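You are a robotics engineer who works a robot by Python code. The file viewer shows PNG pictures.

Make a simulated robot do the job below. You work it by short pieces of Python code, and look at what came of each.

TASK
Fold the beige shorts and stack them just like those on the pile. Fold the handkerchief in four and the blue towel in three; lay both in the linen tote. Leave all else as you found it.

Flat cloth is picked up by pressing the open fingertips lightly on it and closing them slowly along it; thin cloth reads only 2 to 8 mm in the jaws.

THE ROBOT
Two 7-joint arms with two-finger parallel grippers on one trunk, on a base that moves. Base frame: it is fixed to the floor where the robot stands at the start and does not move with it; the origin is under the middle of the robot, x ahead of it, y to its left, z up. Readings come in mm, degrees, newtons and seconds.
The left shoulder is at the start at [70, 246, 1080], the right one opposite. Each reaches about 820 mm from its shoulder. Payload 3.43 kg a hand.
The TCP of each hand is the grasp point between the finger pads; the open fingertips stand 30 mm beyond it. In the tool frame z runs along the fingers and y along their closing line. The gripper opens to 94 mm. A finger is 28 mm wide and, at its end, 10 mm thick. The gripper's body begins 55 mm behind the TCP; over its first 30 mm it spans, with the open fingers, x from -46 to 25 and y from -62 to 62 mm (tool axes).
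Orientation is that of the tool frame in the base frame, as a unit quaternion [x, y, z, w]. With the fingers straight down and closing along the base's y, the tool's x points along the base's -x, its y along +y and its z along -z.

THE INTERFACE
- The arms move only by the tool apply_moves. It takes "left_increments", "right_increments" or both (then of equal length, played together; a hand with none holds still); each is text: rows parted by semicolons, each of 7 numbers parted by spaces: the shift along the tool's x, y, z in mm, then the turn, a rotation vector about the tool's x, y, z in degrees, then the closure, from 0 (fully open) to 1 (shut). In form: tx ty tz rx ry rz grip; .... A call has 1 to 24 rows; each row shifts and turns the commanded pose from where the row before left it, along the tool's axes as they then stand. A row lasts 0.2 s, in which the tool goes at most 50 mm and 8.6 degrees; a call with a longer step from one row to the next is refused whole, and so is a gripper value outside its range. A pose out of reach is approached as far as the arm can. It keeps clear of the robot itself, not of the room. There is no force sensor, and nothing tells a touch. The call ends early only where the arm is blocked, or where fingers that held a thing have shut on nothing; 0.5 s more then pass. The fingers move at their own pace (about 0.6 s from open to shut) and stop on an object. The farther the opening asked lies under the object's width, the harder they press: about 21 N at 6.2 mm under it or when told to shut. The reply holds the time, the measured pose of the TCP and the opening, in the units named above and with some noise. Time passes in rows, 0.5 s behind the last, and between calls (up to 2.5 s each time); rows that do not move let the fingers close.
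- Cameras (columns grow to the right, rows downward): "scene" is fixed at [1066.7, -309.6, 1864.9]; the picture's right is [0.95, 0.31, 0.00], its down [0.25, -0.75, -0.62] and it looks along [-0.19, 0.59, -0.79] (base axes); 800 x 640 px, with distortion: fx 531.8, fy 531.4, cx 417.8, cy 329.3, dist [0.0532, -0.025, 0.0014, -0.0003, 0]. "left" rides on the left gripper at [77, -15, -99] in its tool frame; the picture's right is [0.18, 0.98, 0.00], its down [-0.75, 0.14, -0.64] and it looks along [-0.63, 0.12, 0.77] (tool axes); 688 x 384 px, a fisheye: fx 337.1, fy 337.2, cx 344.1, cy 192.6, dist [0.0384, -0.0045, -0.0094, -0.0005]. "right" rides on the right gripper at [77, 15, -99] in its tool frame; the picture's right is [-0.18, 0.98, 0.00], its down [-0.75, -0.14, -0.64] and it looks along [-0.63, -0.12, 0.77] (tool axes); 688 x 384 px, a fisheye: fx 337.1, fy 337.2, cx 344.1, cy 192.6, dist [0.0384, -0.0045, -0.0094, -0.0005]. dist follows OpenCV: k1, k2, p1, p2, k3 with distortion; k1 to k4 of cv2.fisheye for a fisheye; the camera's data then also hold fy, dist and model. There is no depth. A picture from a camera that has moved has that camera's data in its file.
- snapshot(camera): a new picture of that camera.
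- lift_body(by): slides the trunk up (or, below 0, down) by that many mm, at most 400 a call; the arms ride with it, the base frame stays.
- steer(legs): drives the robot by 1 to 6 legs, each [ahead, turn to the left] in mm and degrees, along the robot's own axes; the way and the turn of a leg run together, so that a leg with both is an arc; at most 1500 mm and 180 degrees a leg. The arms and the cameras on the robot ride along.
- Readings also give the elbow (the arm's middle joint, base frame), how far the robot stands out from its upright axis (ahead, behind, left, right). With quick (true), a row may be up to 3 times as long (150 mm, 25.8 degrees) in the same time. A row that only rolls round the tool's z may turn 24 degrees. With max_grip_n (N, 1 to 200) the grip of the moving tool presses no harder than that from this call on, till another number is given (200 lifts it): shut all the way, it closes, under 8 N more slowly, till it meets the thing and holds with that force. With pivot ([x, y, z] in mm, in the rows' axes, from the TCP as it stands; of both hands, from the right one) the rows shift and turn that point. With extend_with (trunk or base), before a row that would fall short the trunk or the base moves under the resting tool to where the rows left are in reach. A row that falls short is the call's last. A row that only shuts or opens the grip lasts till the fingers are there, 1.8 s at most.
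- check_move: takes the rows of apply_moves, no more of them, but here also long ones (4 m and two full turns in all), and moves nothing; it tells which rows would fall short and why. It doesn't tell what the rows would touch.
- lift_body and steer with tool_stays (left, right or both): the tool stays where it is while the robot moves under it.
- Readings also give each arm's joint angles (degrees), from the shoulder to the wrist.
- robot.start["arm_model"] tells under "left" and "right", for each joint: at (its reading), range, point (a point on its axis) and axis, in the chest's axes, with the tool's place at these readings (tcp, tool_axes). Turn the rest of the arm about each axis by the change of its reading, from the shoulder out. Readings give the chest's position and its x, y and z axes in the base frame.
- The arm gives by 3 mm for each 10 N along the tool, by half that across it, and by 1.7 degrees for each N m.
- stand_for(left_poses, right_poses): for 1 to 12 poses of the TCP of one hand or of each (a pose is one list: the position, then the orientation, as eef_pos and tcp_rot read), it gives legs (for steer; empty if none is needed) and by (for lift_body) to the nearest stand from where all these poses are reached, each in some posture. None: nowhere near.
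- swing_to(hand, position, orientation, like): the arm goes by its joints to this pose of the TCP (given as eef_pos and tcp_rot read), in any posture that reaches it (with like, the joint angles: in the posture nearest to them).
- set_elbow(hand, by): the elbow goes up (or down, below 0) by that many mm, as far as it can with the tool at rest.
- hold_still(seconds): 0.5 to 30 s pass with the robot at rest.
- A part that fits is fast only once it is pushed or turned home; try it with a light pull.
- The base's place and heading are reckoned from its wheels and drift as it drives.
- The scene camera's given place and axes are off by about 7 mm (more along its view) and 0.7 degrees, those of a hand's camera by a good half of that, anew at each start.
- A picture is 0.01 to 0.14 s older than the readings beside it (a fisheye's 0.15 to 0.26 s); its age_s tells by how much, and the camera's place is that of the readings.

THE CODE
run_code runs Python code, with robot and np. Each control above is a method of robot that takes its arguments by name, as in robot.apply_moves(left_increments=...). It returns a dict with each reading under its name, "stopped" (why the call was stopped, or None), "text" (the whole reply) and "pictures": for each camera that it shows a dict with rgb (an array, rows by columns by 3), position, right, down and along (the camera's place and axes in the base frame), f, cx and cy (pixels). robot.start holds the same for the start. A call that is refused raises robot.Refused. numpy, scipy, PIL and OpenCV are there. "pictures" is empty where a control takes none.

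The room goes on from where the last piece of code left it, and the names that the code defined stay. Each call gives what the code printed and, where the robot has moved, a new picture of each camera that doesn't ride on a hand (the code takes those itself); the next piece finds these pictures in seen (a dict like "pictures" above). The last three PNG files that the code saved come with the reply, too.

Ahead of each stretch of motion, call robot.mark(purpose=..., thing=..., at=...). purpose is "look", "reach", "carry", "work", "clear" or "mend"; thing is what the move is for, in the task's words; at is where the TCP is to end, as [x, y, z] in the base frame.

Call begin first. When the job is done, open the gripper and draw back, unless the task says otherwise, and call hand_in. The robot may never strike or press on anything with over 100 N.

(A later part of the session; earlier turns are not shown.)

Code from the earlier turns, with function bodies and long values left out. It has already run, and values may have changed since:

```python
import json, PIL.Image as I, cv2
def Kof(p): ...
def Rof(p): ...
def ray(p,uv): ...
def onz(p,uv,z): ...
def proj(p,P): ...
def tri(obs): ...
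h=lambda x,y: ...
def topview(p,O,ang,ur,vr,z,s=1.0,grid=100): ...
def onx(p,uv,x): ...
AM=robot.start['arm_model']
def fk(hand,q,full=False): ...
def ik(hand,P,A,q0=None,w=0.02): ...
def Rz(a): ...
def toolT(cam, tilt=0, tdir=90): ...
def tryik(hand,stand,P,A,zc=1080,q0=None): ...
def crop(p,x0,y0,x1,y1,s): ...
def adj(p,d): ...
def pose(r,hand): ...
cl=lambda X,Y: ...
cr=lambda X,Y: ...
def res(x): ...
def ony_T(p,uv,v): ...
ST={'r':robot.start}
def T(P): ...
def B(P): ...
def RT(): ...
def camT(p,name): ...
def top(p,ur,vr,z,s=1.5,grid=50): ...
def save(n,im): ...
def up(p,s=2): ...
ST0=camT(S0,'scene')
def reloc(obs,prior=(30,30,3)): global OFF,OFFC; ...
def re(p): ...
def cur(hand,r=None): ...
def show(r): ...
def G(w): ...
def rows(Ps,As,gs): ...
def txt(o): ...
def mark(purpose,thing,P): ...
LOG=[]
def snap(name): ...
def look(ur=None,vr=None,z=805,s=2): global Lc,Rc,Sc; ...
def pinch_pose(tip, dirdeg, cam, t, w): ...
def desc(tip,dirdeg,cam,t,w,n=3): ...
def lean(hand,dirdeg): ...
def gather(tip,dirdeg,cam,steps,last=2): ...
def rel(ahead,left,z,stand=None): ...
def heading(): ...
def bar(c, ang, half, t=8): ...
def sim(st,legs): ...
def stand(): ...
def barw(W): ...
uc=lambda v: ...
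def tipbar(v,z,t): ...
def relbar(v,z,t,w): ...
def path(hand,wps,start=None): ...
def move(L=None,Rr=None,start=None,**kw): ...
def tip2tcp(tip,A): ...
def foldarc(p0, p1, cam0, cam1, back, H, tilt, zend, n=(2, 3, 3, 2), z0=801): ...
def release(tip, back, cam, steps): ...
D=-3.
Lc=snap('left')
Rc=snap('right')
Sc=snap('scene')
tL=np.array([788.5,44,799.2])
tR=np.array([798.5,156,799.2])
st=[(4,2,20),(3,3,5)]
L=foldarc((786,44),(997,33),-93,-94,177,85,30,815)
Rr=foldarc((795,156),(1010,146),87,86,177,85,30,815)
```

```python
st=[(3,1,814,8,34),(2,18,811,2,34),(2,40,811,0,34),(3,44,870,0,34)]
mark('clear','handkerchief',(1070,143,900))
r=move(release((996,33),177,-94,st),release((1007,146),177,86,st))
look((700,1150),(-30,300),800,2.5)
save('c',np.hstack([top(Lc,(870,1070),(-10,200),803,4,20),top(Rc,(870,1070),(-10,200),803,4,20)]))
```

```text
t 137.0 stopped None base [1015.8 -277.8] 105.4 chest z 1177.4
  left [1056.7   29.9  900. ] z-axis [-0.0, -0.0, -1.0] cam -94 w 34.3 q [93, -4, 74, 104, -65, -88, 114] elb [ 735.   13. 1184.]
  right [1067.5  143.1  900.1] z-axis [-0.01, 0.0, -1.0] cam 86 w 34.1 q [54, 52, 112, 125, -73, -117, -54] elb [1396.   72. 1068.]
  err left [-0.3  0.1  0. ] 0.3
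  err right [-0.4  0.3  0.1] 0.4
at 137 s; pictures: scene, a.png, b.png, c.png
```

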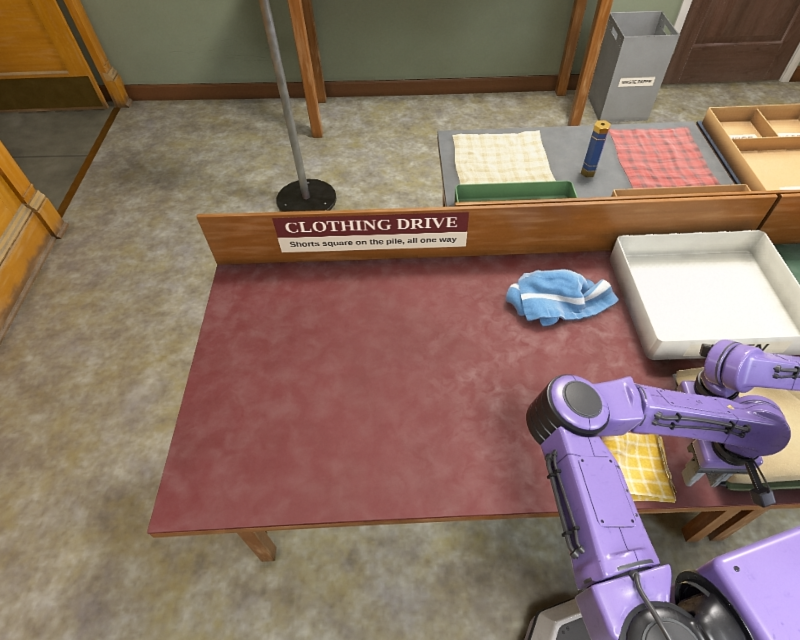

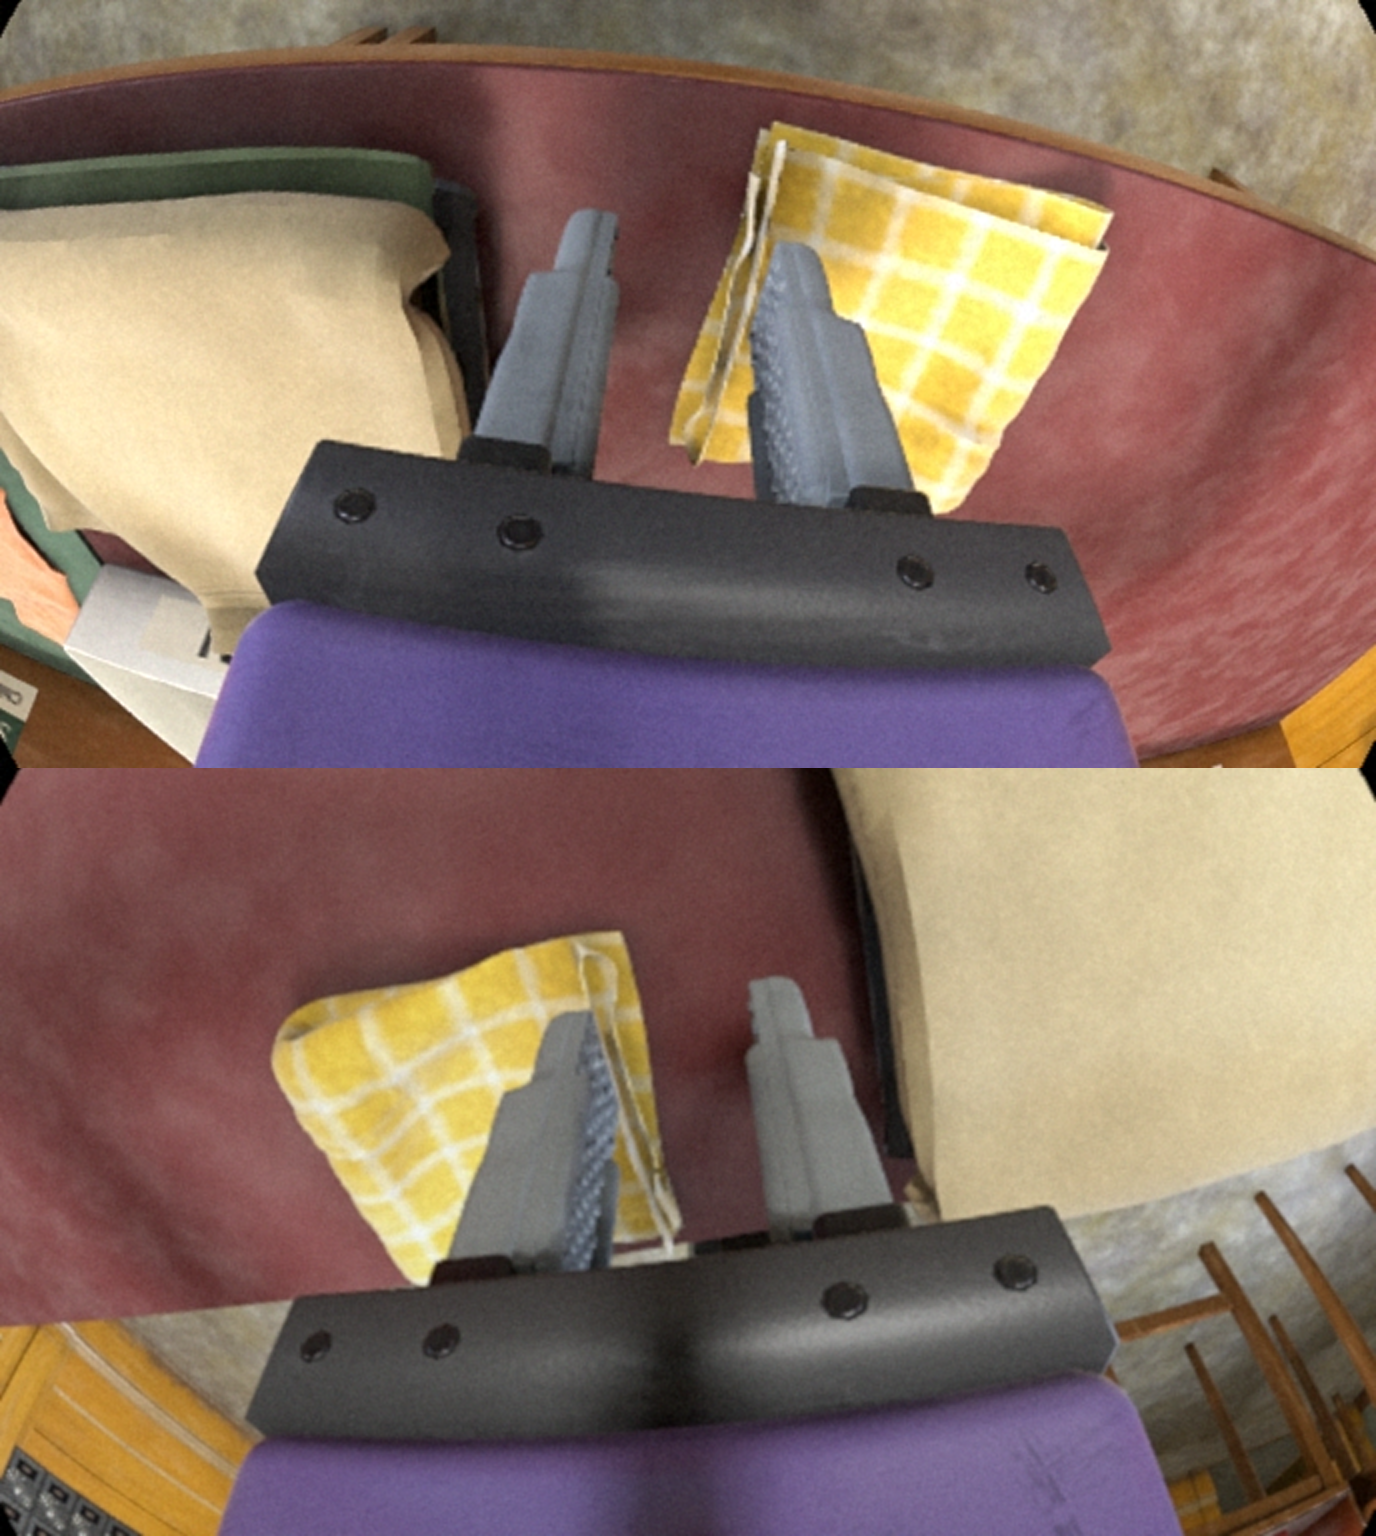

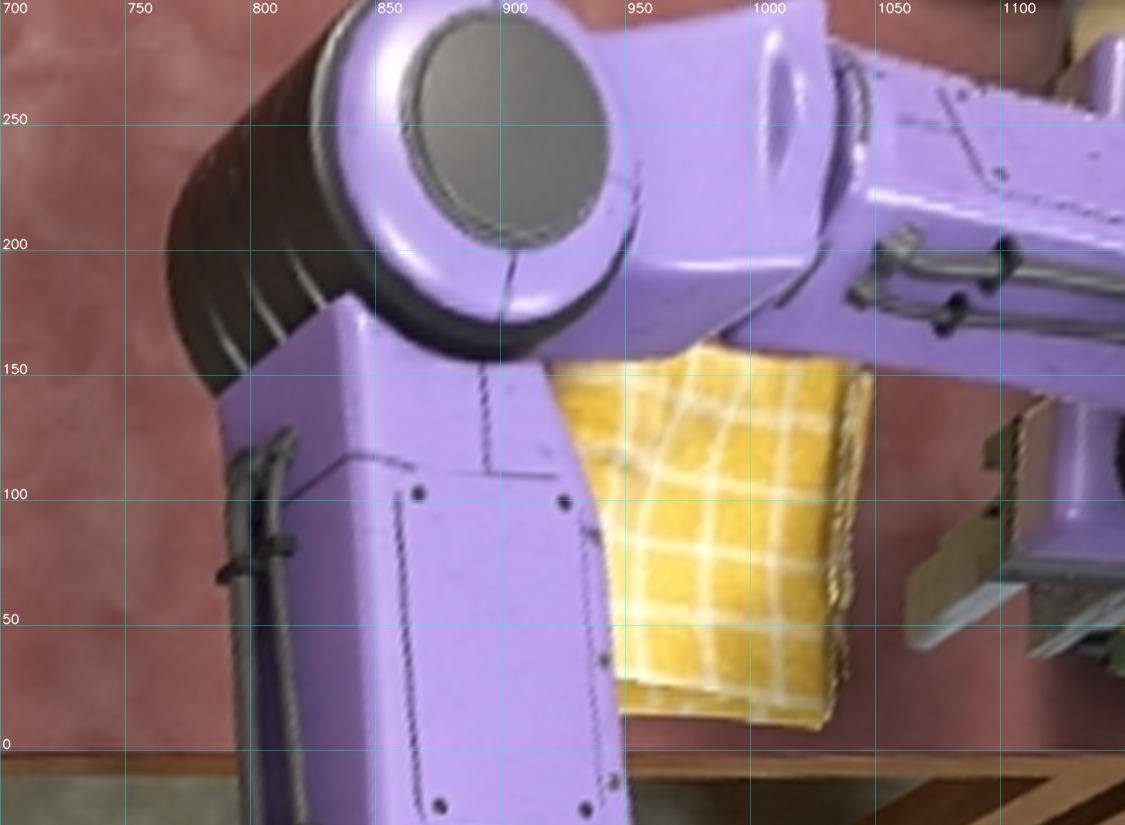

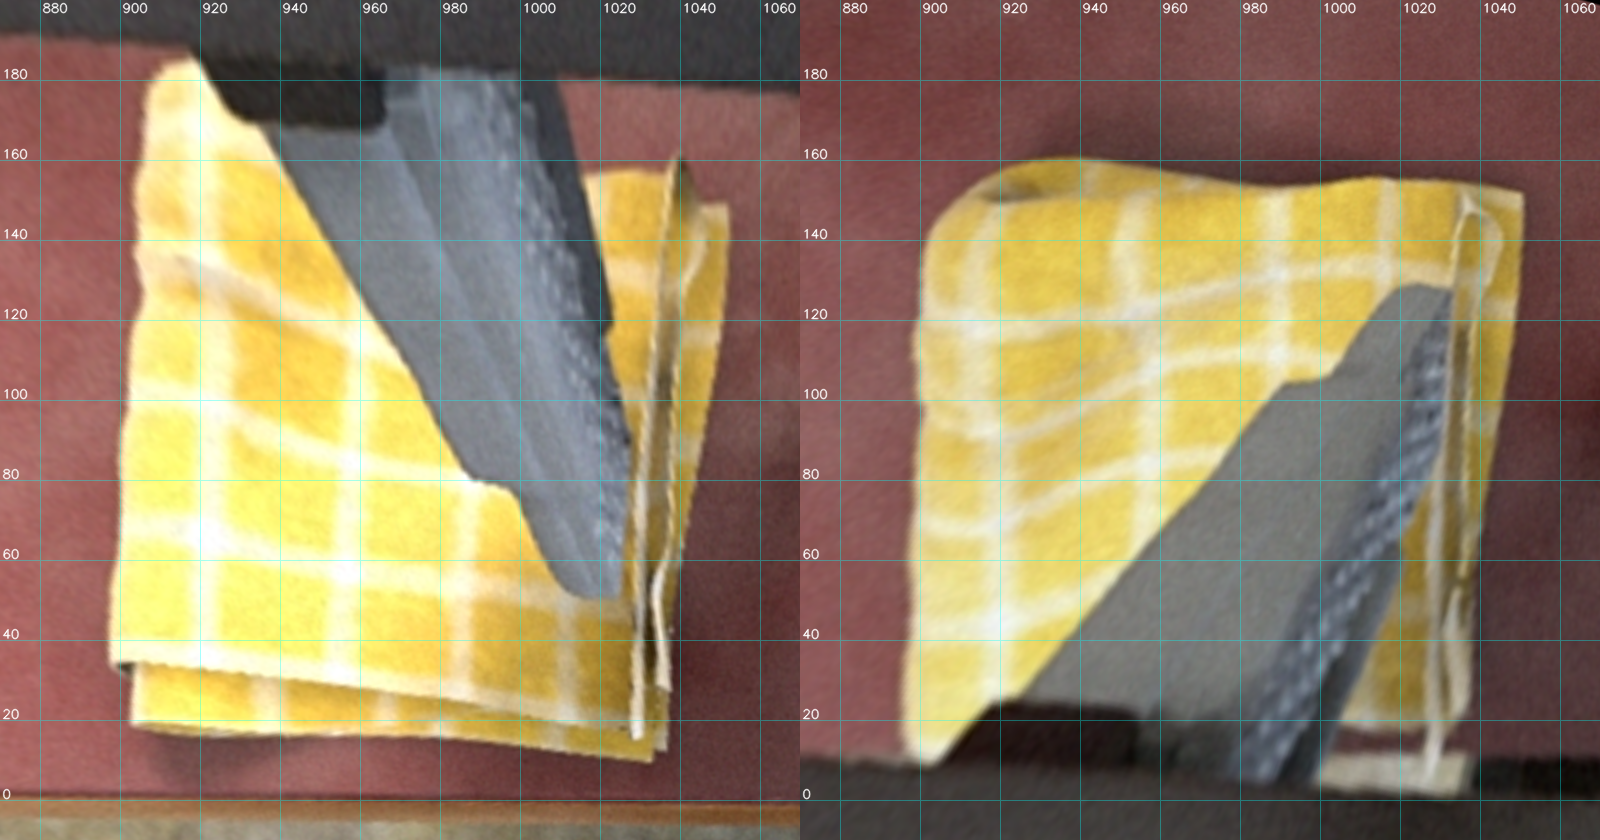

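```python
cands=[]
for i,p in enumerate(LOG):
    if p['name']=='scene': continue
    q=proj(p,[(815,490,820),(1065,535,805),(920,560,840)])
    ok=(q[:,0]>0)&(q[:,0]<688)&(q[:,1]>0)&(q[:,1]<384)
    d=np.linalg.norm(p['position']-[920,550,820])
    if ok.sum()>=2 and d<520: cands.append((i,p['name'],round(d),p['position'].round().tolist()))
print(cands)
def rect(p,C,size=420,fov=330):
    # upright pinhole view of p, centred on C
    o=p['position']; a=np.array(C,float)-o; d=np.linalg.norm(a); a/=d; r=np.cross(a,[0,0,1]); r/=np.linalg.norm(r); dn=np.cross(a,r)
    g=(np.arange(size)-size/2)*fov/size; X,Y=np.meshgrid(g,g); P=np.array(C)+X[...,None]*r+Y[...,None]*dn
    m=proj(p,P.reshape(-1,3)).reshape(size,size,2).astype(np.float32)
    return cv2.remap(p['rgb'],m[...,0],m[...,1],cv2.INTER_CUBIC),m
sel=[c[0] for c in cands][:11]
V=[rect(ST0,(920,560,825))]+[rect(LOG[i],(920,560,825)) for i in sel]
ims=[v[0] for v in V]+[np.zeros((420,420,3),np.uint8)]*(12-len(V))
save('a',np.vstack([np.hstack(ims[k:k+4]) for k in(0,4,8)]))
```

```text
[(63, 'left', 396, [800.0, 275.0, 1078.0]), (66, 'left', 357, [710.0, 301.0, 967.0]), (67, 'right', 369, [1119.0, 275.0, 965.0]), (69, 'left', 354, [716.0, 284.0, 936.0]), (70, 'right', 371, [1118.0, 258.0, 932.0])]
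at 137 s; pictures: a.png
```

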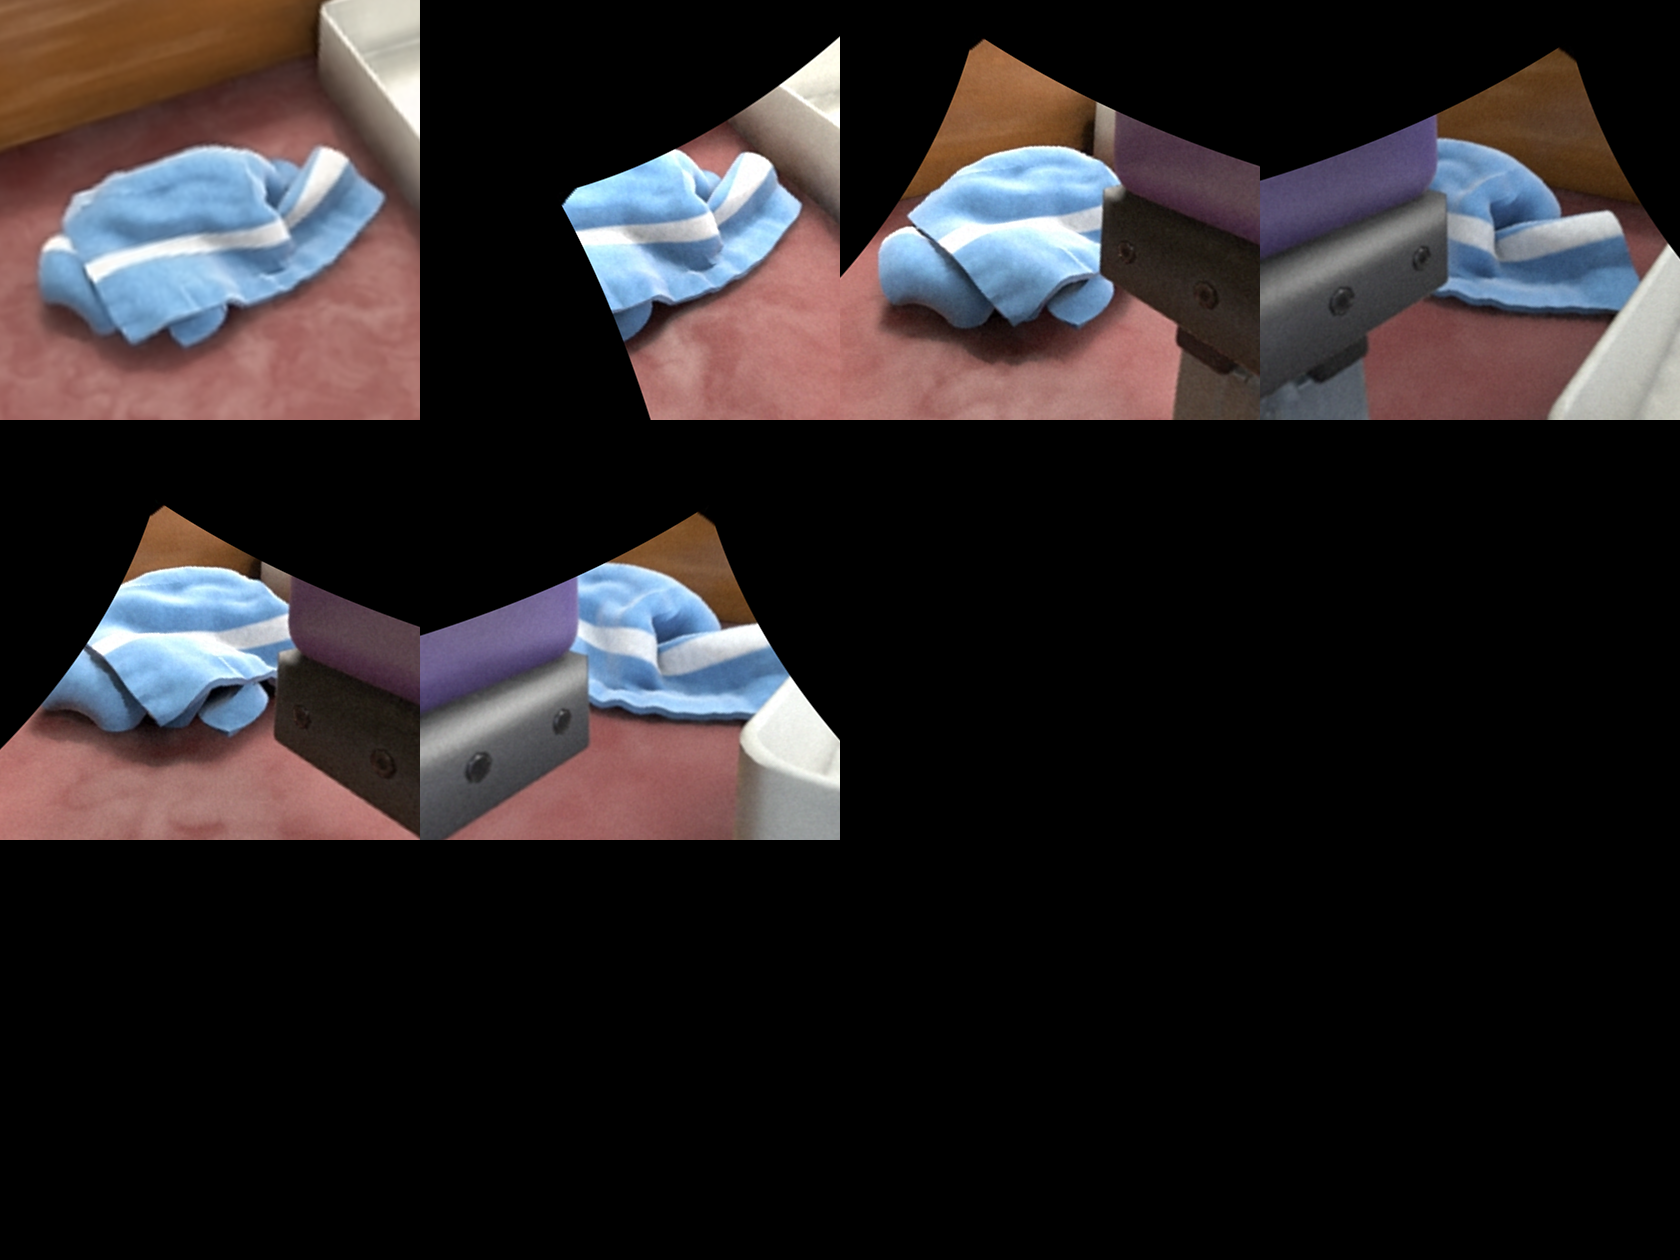

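```python
look((650,1520),(-50,750),805,1.5)
save('c',crop(Sc,250,150,650,450,3))
show(ST['r'])
```

```text
t 137.0 stopped None base [1015.8 -277.8] 105.4 chest z 1177.4
  left [1056.7   29.9  900. ] z-axis [-0.0, -0.0, -1.0] cam -94 w 34.3 q [93, -4, 74, 104, -65, -88, 114] elb [ 735.   13. 1184.]
  right [1067.5  143.1  900.1] z-axis [-0.01, 0.0, -1.0] cam 86 w 34.1 q [54, 52, 112, 125, -73, -117, -54] elb [1396.   72. 1068.]
at 137 s; pictures: a.png, b.png, c.png
```

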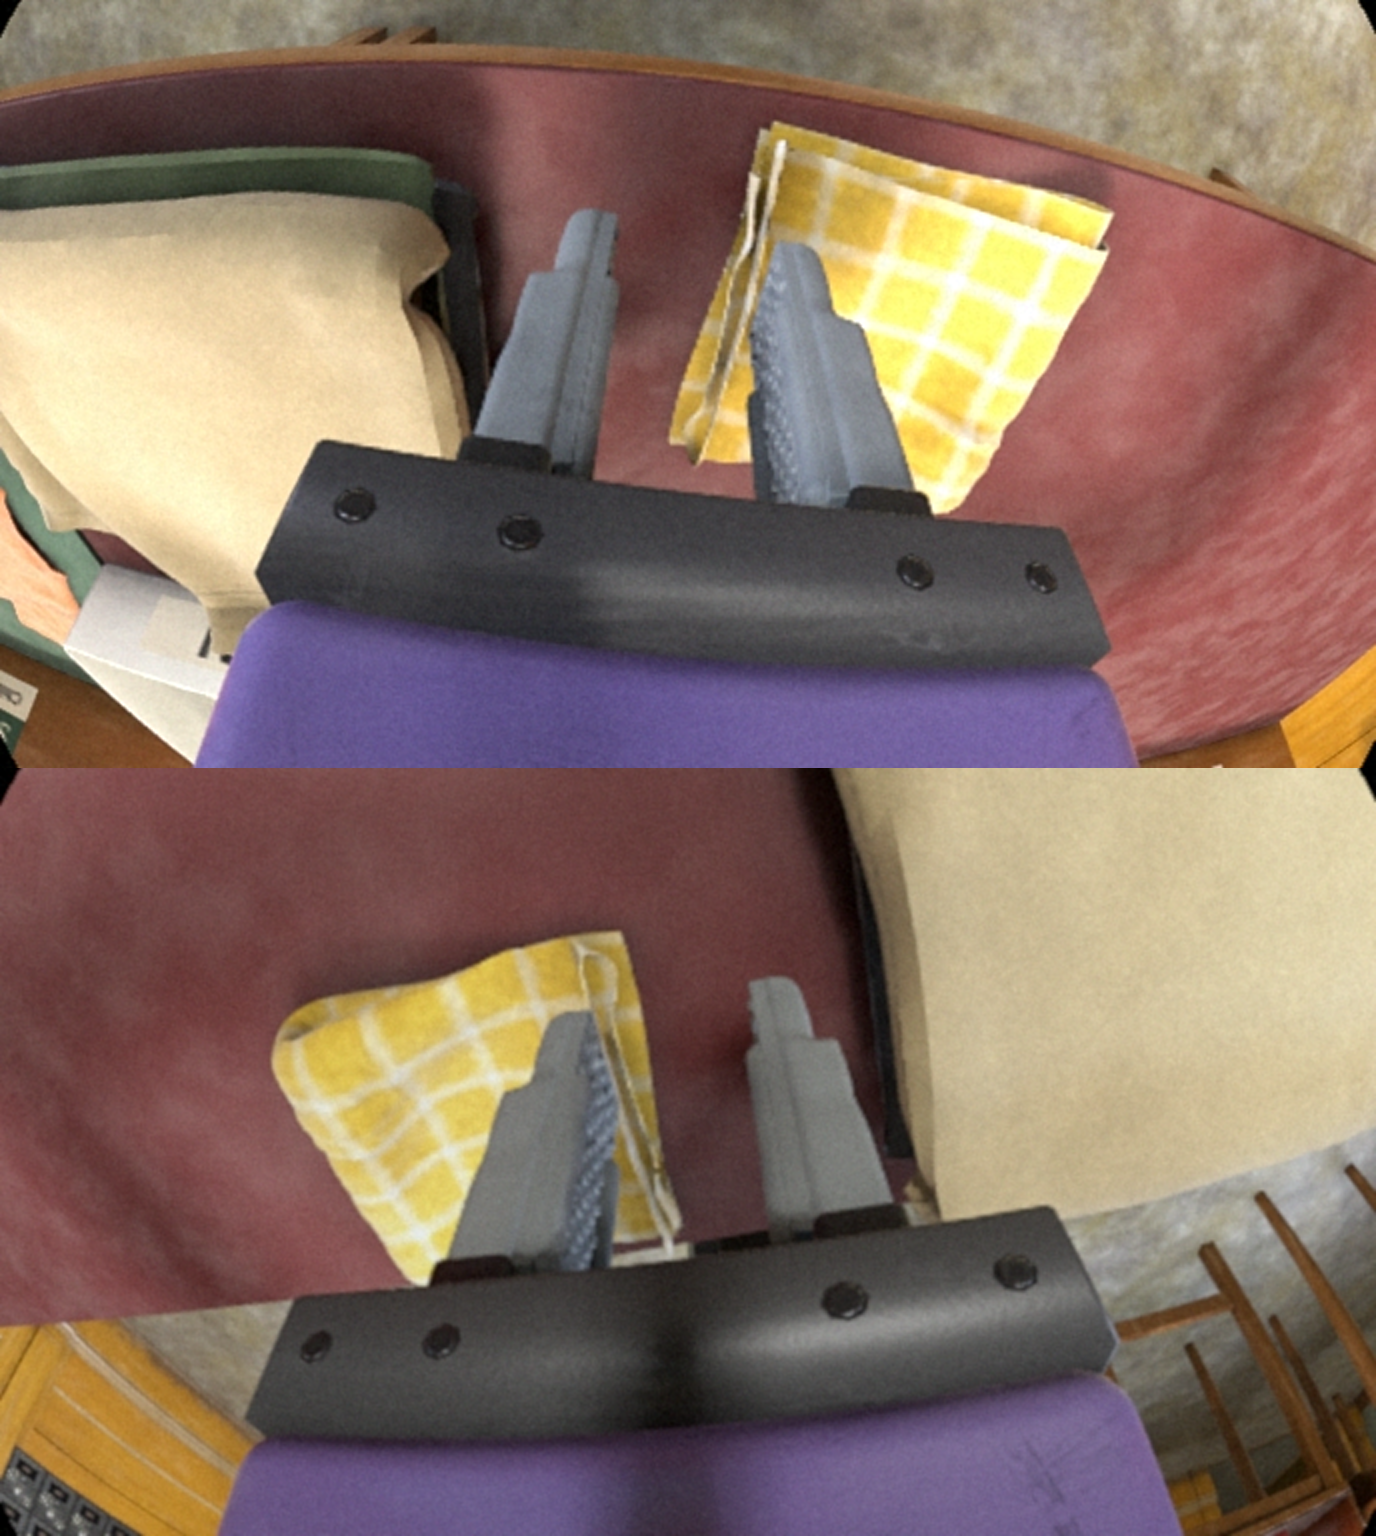

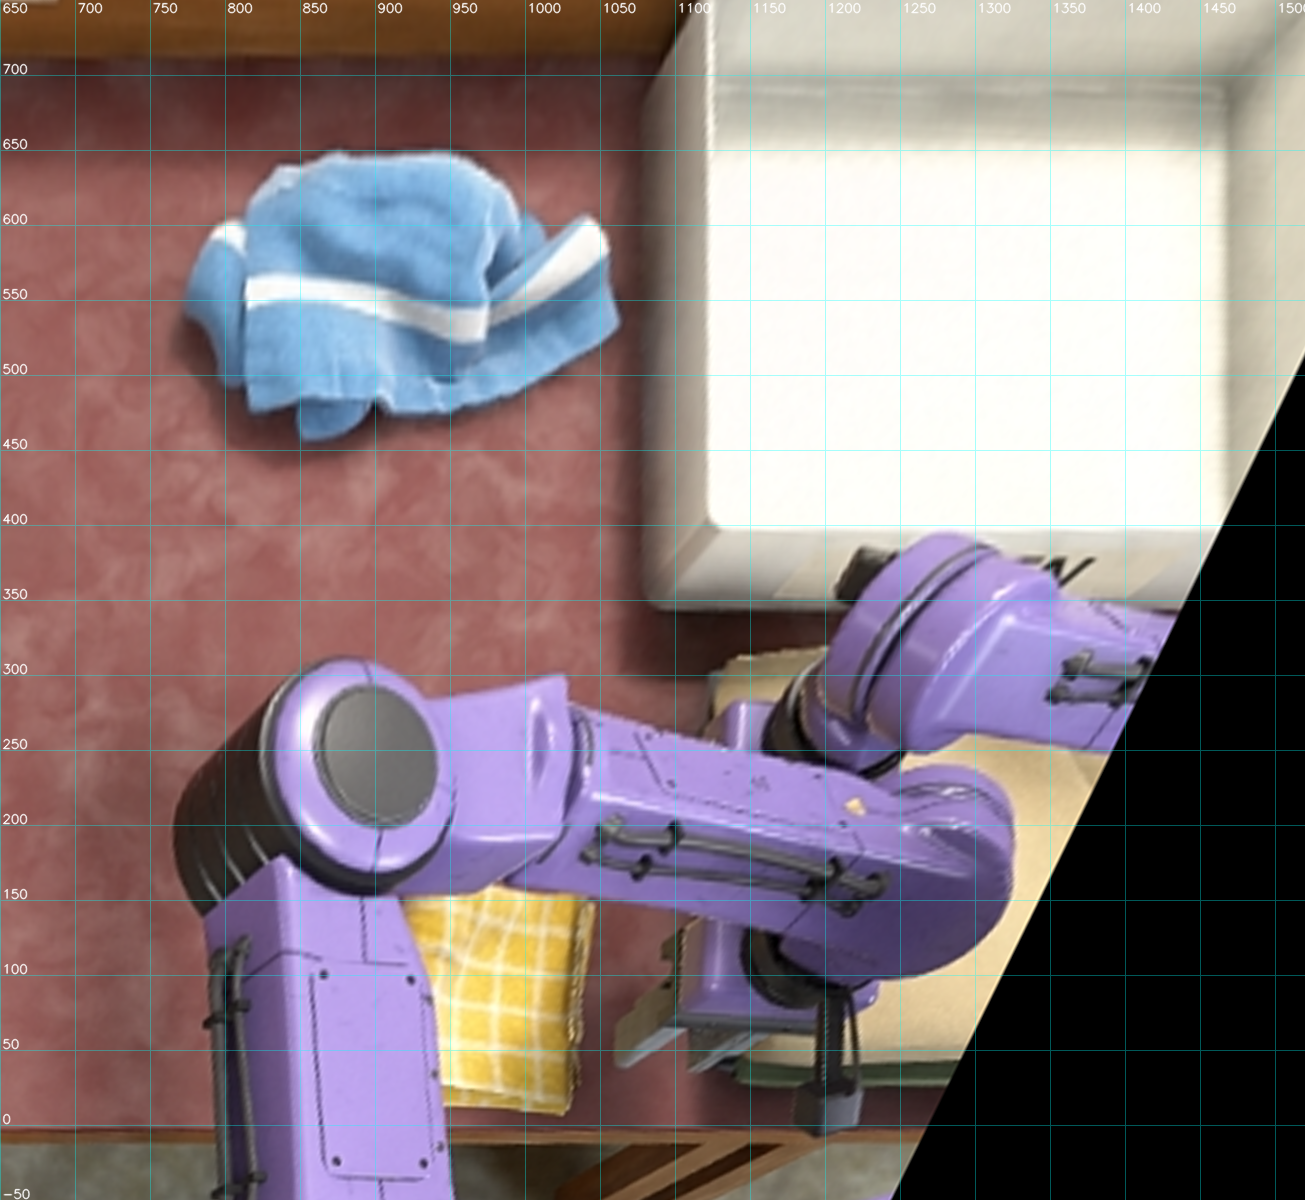

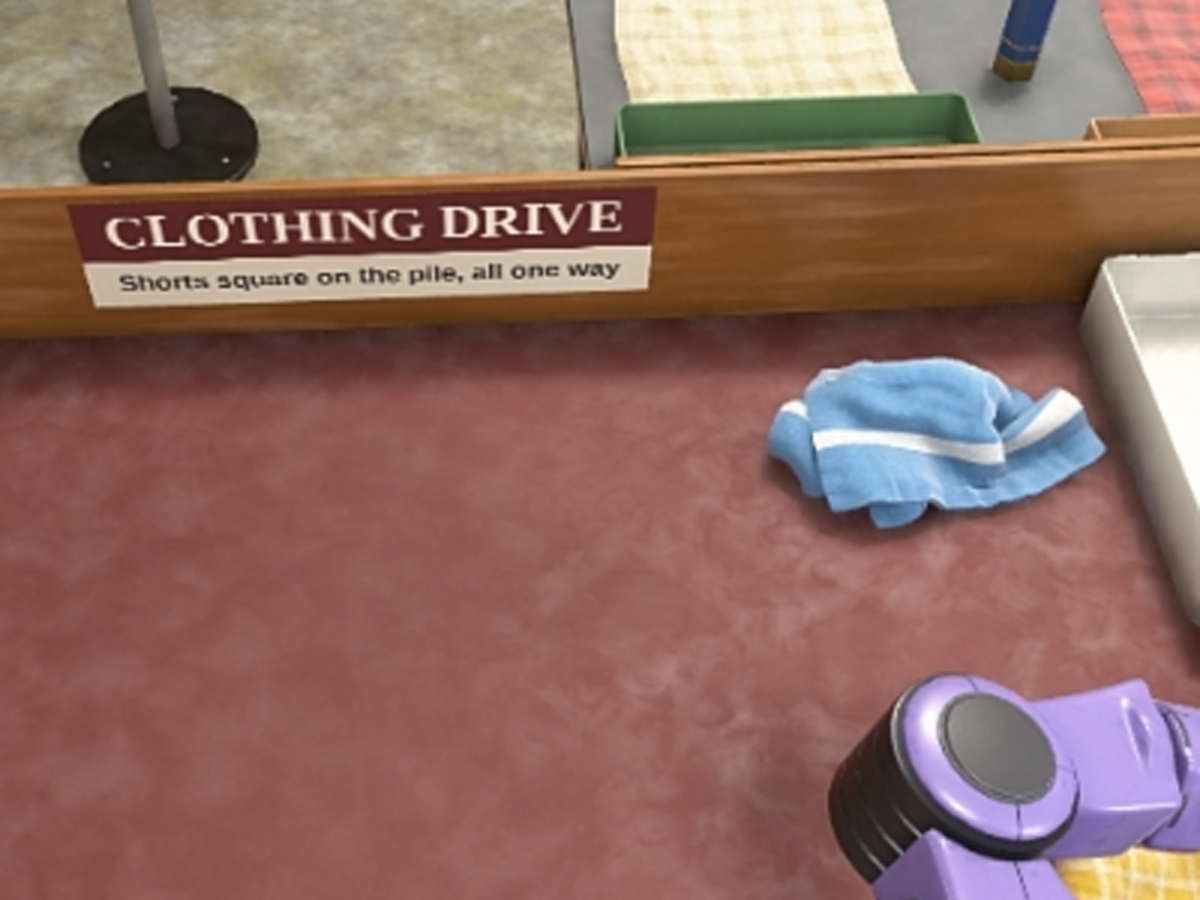

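```python
print(len(LOG),[ (i,LOG[i]['name']) for i in range(60,len(LOG))])
cams=[ST0,LOG[63],LOG[66],LOG[67],LOG[69],LOG[70]]
tiles=[rect(p,(920,540,820),560,330)[0] for p in cams]
save('a',np.vstack([np.hstack(tiles[:3]),np.hstack(tiles[3:])]))
for p in cams: print(p['name'] if 'name' in p else '',np.round(p['position']))
def src(i,x,y): return V[i][1][y,x]
print(tri([(cams[0],src(0,133,345)),(cams[2],src(2,173,325)),(cams[4],src(4,161,306))]))
print(tri([(cams[0],src(0,385,199)),(cams[1],src(1,381,206)),(cams[3],h(108,1133-768))]))
```

```text
96 [(60, 'left'), (61, 'right'), (62, 'scene'), (63, 'left'), (64, 'right'), (65, 'scene'), (66, 'left'), (67, 'right'), (68, 'scene'), (69, 'left'), (70, 'right'), (71, 'scene'), (72, 'left'), (73, 'right'), (74, 'scene'), (75, 'left'), (76, 'right'), (77, 'scene'), (78, 'left'), (79, 'right'), (80, 'scene'), (81, 'left'), (82, 'right'), (83, 'scene'), (84, 'left'), (85, 'right'), (86, 'scene'), (87, 'left'), (88, 'right'), (89, 'scene'), (90, 'left'), (91, 'right'), (92, 'scene'), (93, 'left'), (94, 'right'), (95, 'scene')]
scene [ 503. -346. 1858.]
left [ 800.  275. 1078.]
left [710. 301. 967.]
right [1119.  275.  965.]
left [716. 284. 936.]
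right [1118.  258.  932.]
(array([812.9, 457.5, 824.8]), [2.0, 1.3, 2.0])
(array([1055.5,  519.9,  812.6]), [2.9, 3.2, 6.0])
at 137 s; pictures: a.png
```

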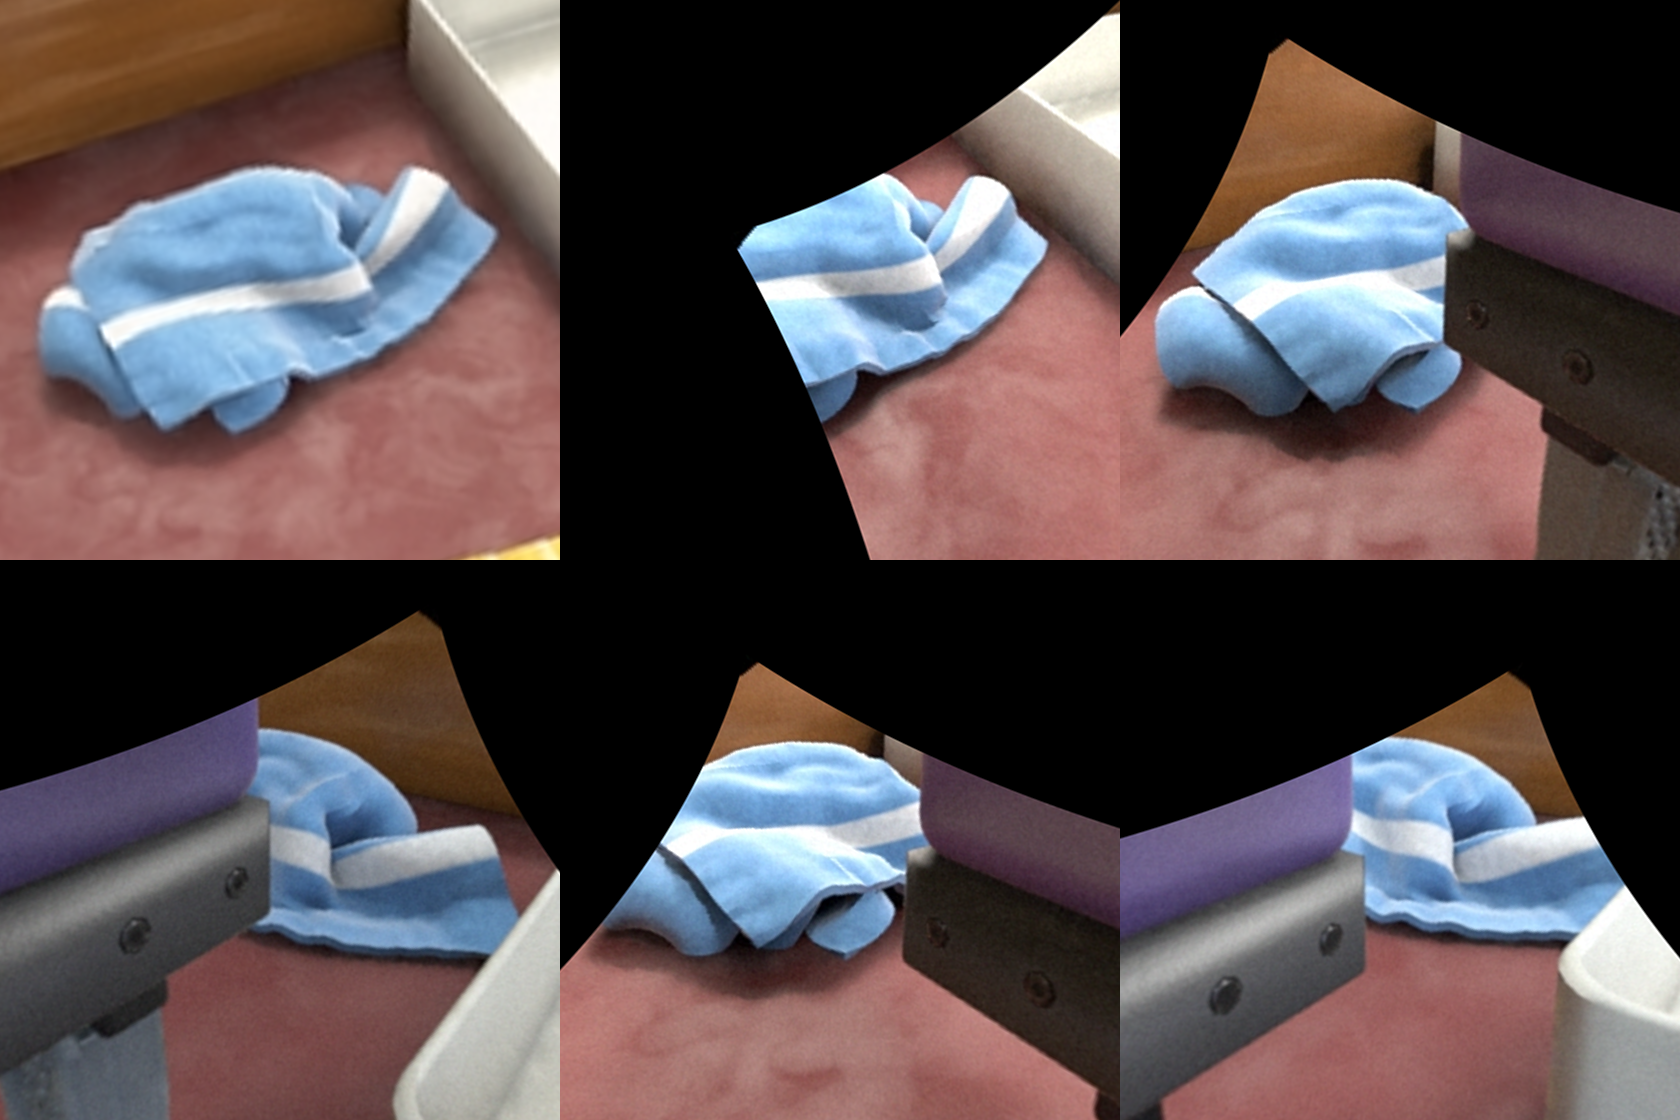

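```python
legs=[[45,-24],[225,8.6]]
e=sim(stand(),legs); stn=tuple(e)
qL=np.array(ST['r']['left_joint angles']); qR=np.array(ST['r']['right_joint angles'])
for hand in('left','right'):
    print([j['range'] for j in robot.start['arm_model'][hand]['joints']] if 'joints' in robot.start['arm_model'][hand] else robot.start['arm_model'][hand].keys())
def tt(name,l,r,zc=1177):
    o=[]
    for hand,(tip,A) in(('left',l),('right',r)):
        q,e,el=tryik(hand,stn,tip2tcp(tip,A),A,zc); o.append(f'{hand[0]} {q.astype(int).tolist()} e{e} el{el.astype(int).tolist()}')
    print(name,*o,sep='\n   ')
tt('grasp',((828,478,826),toolT(180,40,90)),((1025,535,802),toolT(22,5,112)))
tt('hang',((705,560,1340),toolT(180,60,90)),((955,560,1340),toolT(0,60,90)))
tt('near',((705,230,960),toolT(180,10,90)),((955,230,960),toolT(0,10,90)))
tt('far',((705,555,801),toolT(180,0,90)),((955,555,801),toolT(0,0,90)))
tt('near2',((705,250,815),toolT(180,25,90)),((955,250,815),toolT(0,25,90)))
tt('tote far',((1170,680,980),toolT(180,45,90)),((1370,680,980),toolT(0,45,90)))
tt('tote end',((1170,520,810),toolT(180,10,90)),((1370,520,810),toolT(0,10,90)))
```

```text
end [1030.1   -9.1   90. ] column max v -79 nearest leg 421
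dict_keys(['at', 'range', 'point', 'axis', 'slides', 'tcp', 'tool_axes'])
dict_keys(['at', 'range', 'point', 'axis', 'slides', 'tcp', 'tool_axes'])
grasp
   l [108, 46, 35, 127, -141, -65, 41] e0.0 el[587, 271, 1218]
   r [97, 3, 51, 72, -56, -62, -33] e0.0 el[1267, 351, 1194]
hang
   l [156, 67, 61, 107, -72, -80, -27] e0.0 el[528, 129, 1297]
   r [155, -2, 62, 78, -57, -75, 7] e0.0 el[1242, 196, 1433]
near
   l [90, 111, 90, 141, -46, -108, -26] e83.2 el[503, -14, 1178]
   r [135, -6, 73, 124, -50, -65, 46] e0.0 el[1217, 267, 1373]
far
   l [95, 46, 55, 78, -59, -71, -43] e0.0 el[594, 281, 1181]
   r [88, -17, 50, 38, -36, -77, -20] e0.1 el[1170, 330, 1147]
near2
   l [34, 108, 88, 141, -150, -30, -11] e56.5 el[500, 25, 1229]
   r [105, -20, 57, 118, -90, -82, 79] e0.0 el[1154, 319, 1231]
tote far
   l [97, -20, 64, 42, -90, -68, 4] e0.1 el[908, 323, 1198]
   r [132, 40, 21, 93, -99, -23, -19] e0.0 el[1454, 250, 1310]
tote end
   l [89, -19, 58, 50, -60, -73, 0] e0.0 el[901, 326, 1155]
   r [114, 51, 32, 98, -72, -50, -37] e0.0 el[1492, 248, 1234]
at 137 s; pictures: none, as the robot has not moved
```

```python
print(AM['left']['range'],AM['right']['range'])
legs=[[268,-8]]
stn=tuple(sim(stand(),legs))
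QQ={'left':np.array(ST['r']['left_joint angles']),'right':np.array(ST['r']['right_joint angles'])}
def tt(name,l,r,zc=1177,st=None):
    o=[]
    for hand,(tip,A) in(('left',l),('right',r)):
        q,e,el=tryik(hand,st or stn,tip2tcp(tip,A),A,zc,QQ[hand]); QQ[hand]=q; o.append(f'{hand[0]} {q.astype(int).tolist()} e{e} el{el.astype(int).tolist()}')
    print(name.ljust(9),*o,sep='  ')
tt('hover',((826,420,890),toolT(180,35,90)),((1030,500,900),toolT(20,10,110)))
tt('grasp',((828,478,826),toolT(180,40,90)),((1025,535,802),toolT(22,5,112)))
tt('hang',((715,580,1340),toolT(180,55,90)),((965,580,1340),toolT(0,55,90)))
tt('mid',((715,420,1130),toolT(180,25,90)),((965,420,1130),toolT(0,25,90)))
tt('near',((715,260,960),toolT(180,-5,90)),((965,260,960),toolT(0,-5,90)))
tt('end1',((715,400,810),toolT(180,-25,90)),((965,400,810),toolT(0,-25,90)))
tt('far',((715,585,801),toolT(180,0,90)),((965,585,801),toolT(0,0,90)))
tt('near2',((715,285,815),toolT(180,25,90)),((965,285,815),toolT(0,25,90)))
tt('grab',((740,275,805),toolT(180,5,90)),((940,275,805),toolT(0,5,90)))
s2=(stn[0],stn[1],78)
tt('tote far',((1160,680,980),toolT(180,45,90)),((1360,680,980),toolT(0,45,90)),st=s2)
tt('tote end',((1160,520,810),toolT(180,10,90)),((1360,520,810),toolT(0,10,90)),st=s2)
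```

```text
[[-66.0, 170.0], [-23.0, 147.0], [-147.0, 147.0], [2.0, 144.0], [-164.0, 164.0], [-164.0, 164.0], [-172.0, 172.0]] [[-66.0, 170.0], [-23.0, 147.0], [-147.0, 147.0], [2.0, 144.0], [-164.0, 164.0], [-164.0, 164.0], [-172.0, 172.0]]
end [963.  -15.3  97.4] column max v -65 nearest leg 486
hover      l [115, 28, 47, 131, -115, -70, 41] e0.0 el[561, 254, 1272]  r [61, 42, 112, 109, -80, -113, -5] e0.0 el[1342, 317, 1075]
grasp      l [103, 23, 45, 116, -130, -66, 44] e0.0 el[582, 281, 1217]  r [56, 33, 110, 89, -89, -103, -21] e0.0 el[1303, 320, 1040]
hang       l [133, 44, 84, 93, -71, -84, -20] e0.0 el[511, 170, 1330]  r [110, 21, 115, 89, -78, -131, 20] e0.0 el[1244, 352, 1286]
mid        l [134, 61, 72, 126, -52, -97, -5] e0.0 el[457, 117, 1286]  r [110, 32, 98, 119, -47, -125, 47] e0.0 el[1296, 343, 1272]
near       l [116, 69, 65, 141, -47, -103, 4] e7.8 el[436, 109, 1221]  r [90, 32, 91, 134, -51, -108, 54] e0.0 el[1290, 362, 1177]
end1       l [87, 36, 67, 85, -43, -101, -20] e0.0 el[531, 251, 1152]  r [68, 25, 92, 86, -51, -110, 13] e0.0 el[1262, 350, 1073]
far        l [83, 20, 71, 54, -59, -82, -40] e0.0 el[603, 290, 1135]  r [73, 15, 92, 59, -75, -94, -9] e0.0 el[1207, 364, 1092]
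near2      l [32, 72, 107, 141, -128, -83, 3] e30.1 el[437, 56, 1083]  r [65, 25, 72, 133, -105, -123, 72] e0.0 el[1264, 339, 1051]
grab       l [39, 64, 107, 138, -99, -101, 6] e0.0 el[450, 92, 1066]  r [62, 26, 83, 125, -91, -111, 54] e0.0 el[1266, 335, 1044]
tote far   l [79, -9, 102, 46, -123, -89, 7] e0.0 el[867, 360, 1131]  r [78, 41, 103, 71, -101, -57, -52] e0.0 el[1430, 196, 1133]
tote end   l [63, -8, 106, 52, -101, -102, 11] e0.0 el[857, 339, 1055]  r [71, 46, 93, 78, -82, -80, -45] e0.0 el[1447, 168, 1107]
at 137 s; pictures: none, as the robot has not moved
```

```python
def back2now(P,A,stn):
    s=stand(); M=Rz(s[2]-stn[2]); return M@(np.array(P,float)-[stn[0],stn[1],0])+[s[0],s[1],0],M@A
AL=toolT(180,35,90); AR=toolT(20,10,110)
hl=tip2tcp((822,410,885),AL); hr=tip2tcp((1025,490,890),AR)
pl,Al=back2now(hl,AL,stn); pr,Ar=back2now(hr,AR,stn); print(pl,pr)
mark('reach','blue towel',hl)
r=move([(11,pl,Al,34)],[(11,pr,Ar,40)])
r=robot.steer(legs=legs); show(r)
look((650,1300),(150,750),805,1.8)
```

```text
[819.4 106.7 909.6] [1009.3  226.6  919.5]
t 139.9 stopped None base [1015.8 -277.8] 105.4 chest z 1177.6
  left [819.7 106.6 909.8] z-axis [-0.08, 0.57, -0.82] cam -172 w 34.3 q [99, 40, 59, 133, -116, -82, 34] elb [ 540.  -91. 1201.]
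  right [1008.6  227.1  919.2] z-axis [-0.08, 0.15, -0.99] cam 28 w 40.1 q [61, 41, 111, 109, -82, -112, -4] elb [1344.  104. 1070.]
  err left [ 0.3 -0.1  0.2] 0.3
  err right [-0.7  0.5 -0.3] 0.3
t 142.2 stopped None base [967.6 -14.5] 97.3 chest z 1177.6
  left [822.4 393.2 909.1] z-axis [0.0, 0.57, -0.82] cam 180 w 34.3 q [99, 40, 59, 133, -116, -82, 34] elb [ 519.  235. 1201.]
  right [1026.1  486.2  919. ] z-axis [-0.06, 0.16, -0.99] cam 20 w 40.1 q [61, 41, 111, 109, -82, -112, -4] elb [1341.  317. 1071.]
at 142 s; pictures: scene, a.png, b.png
```

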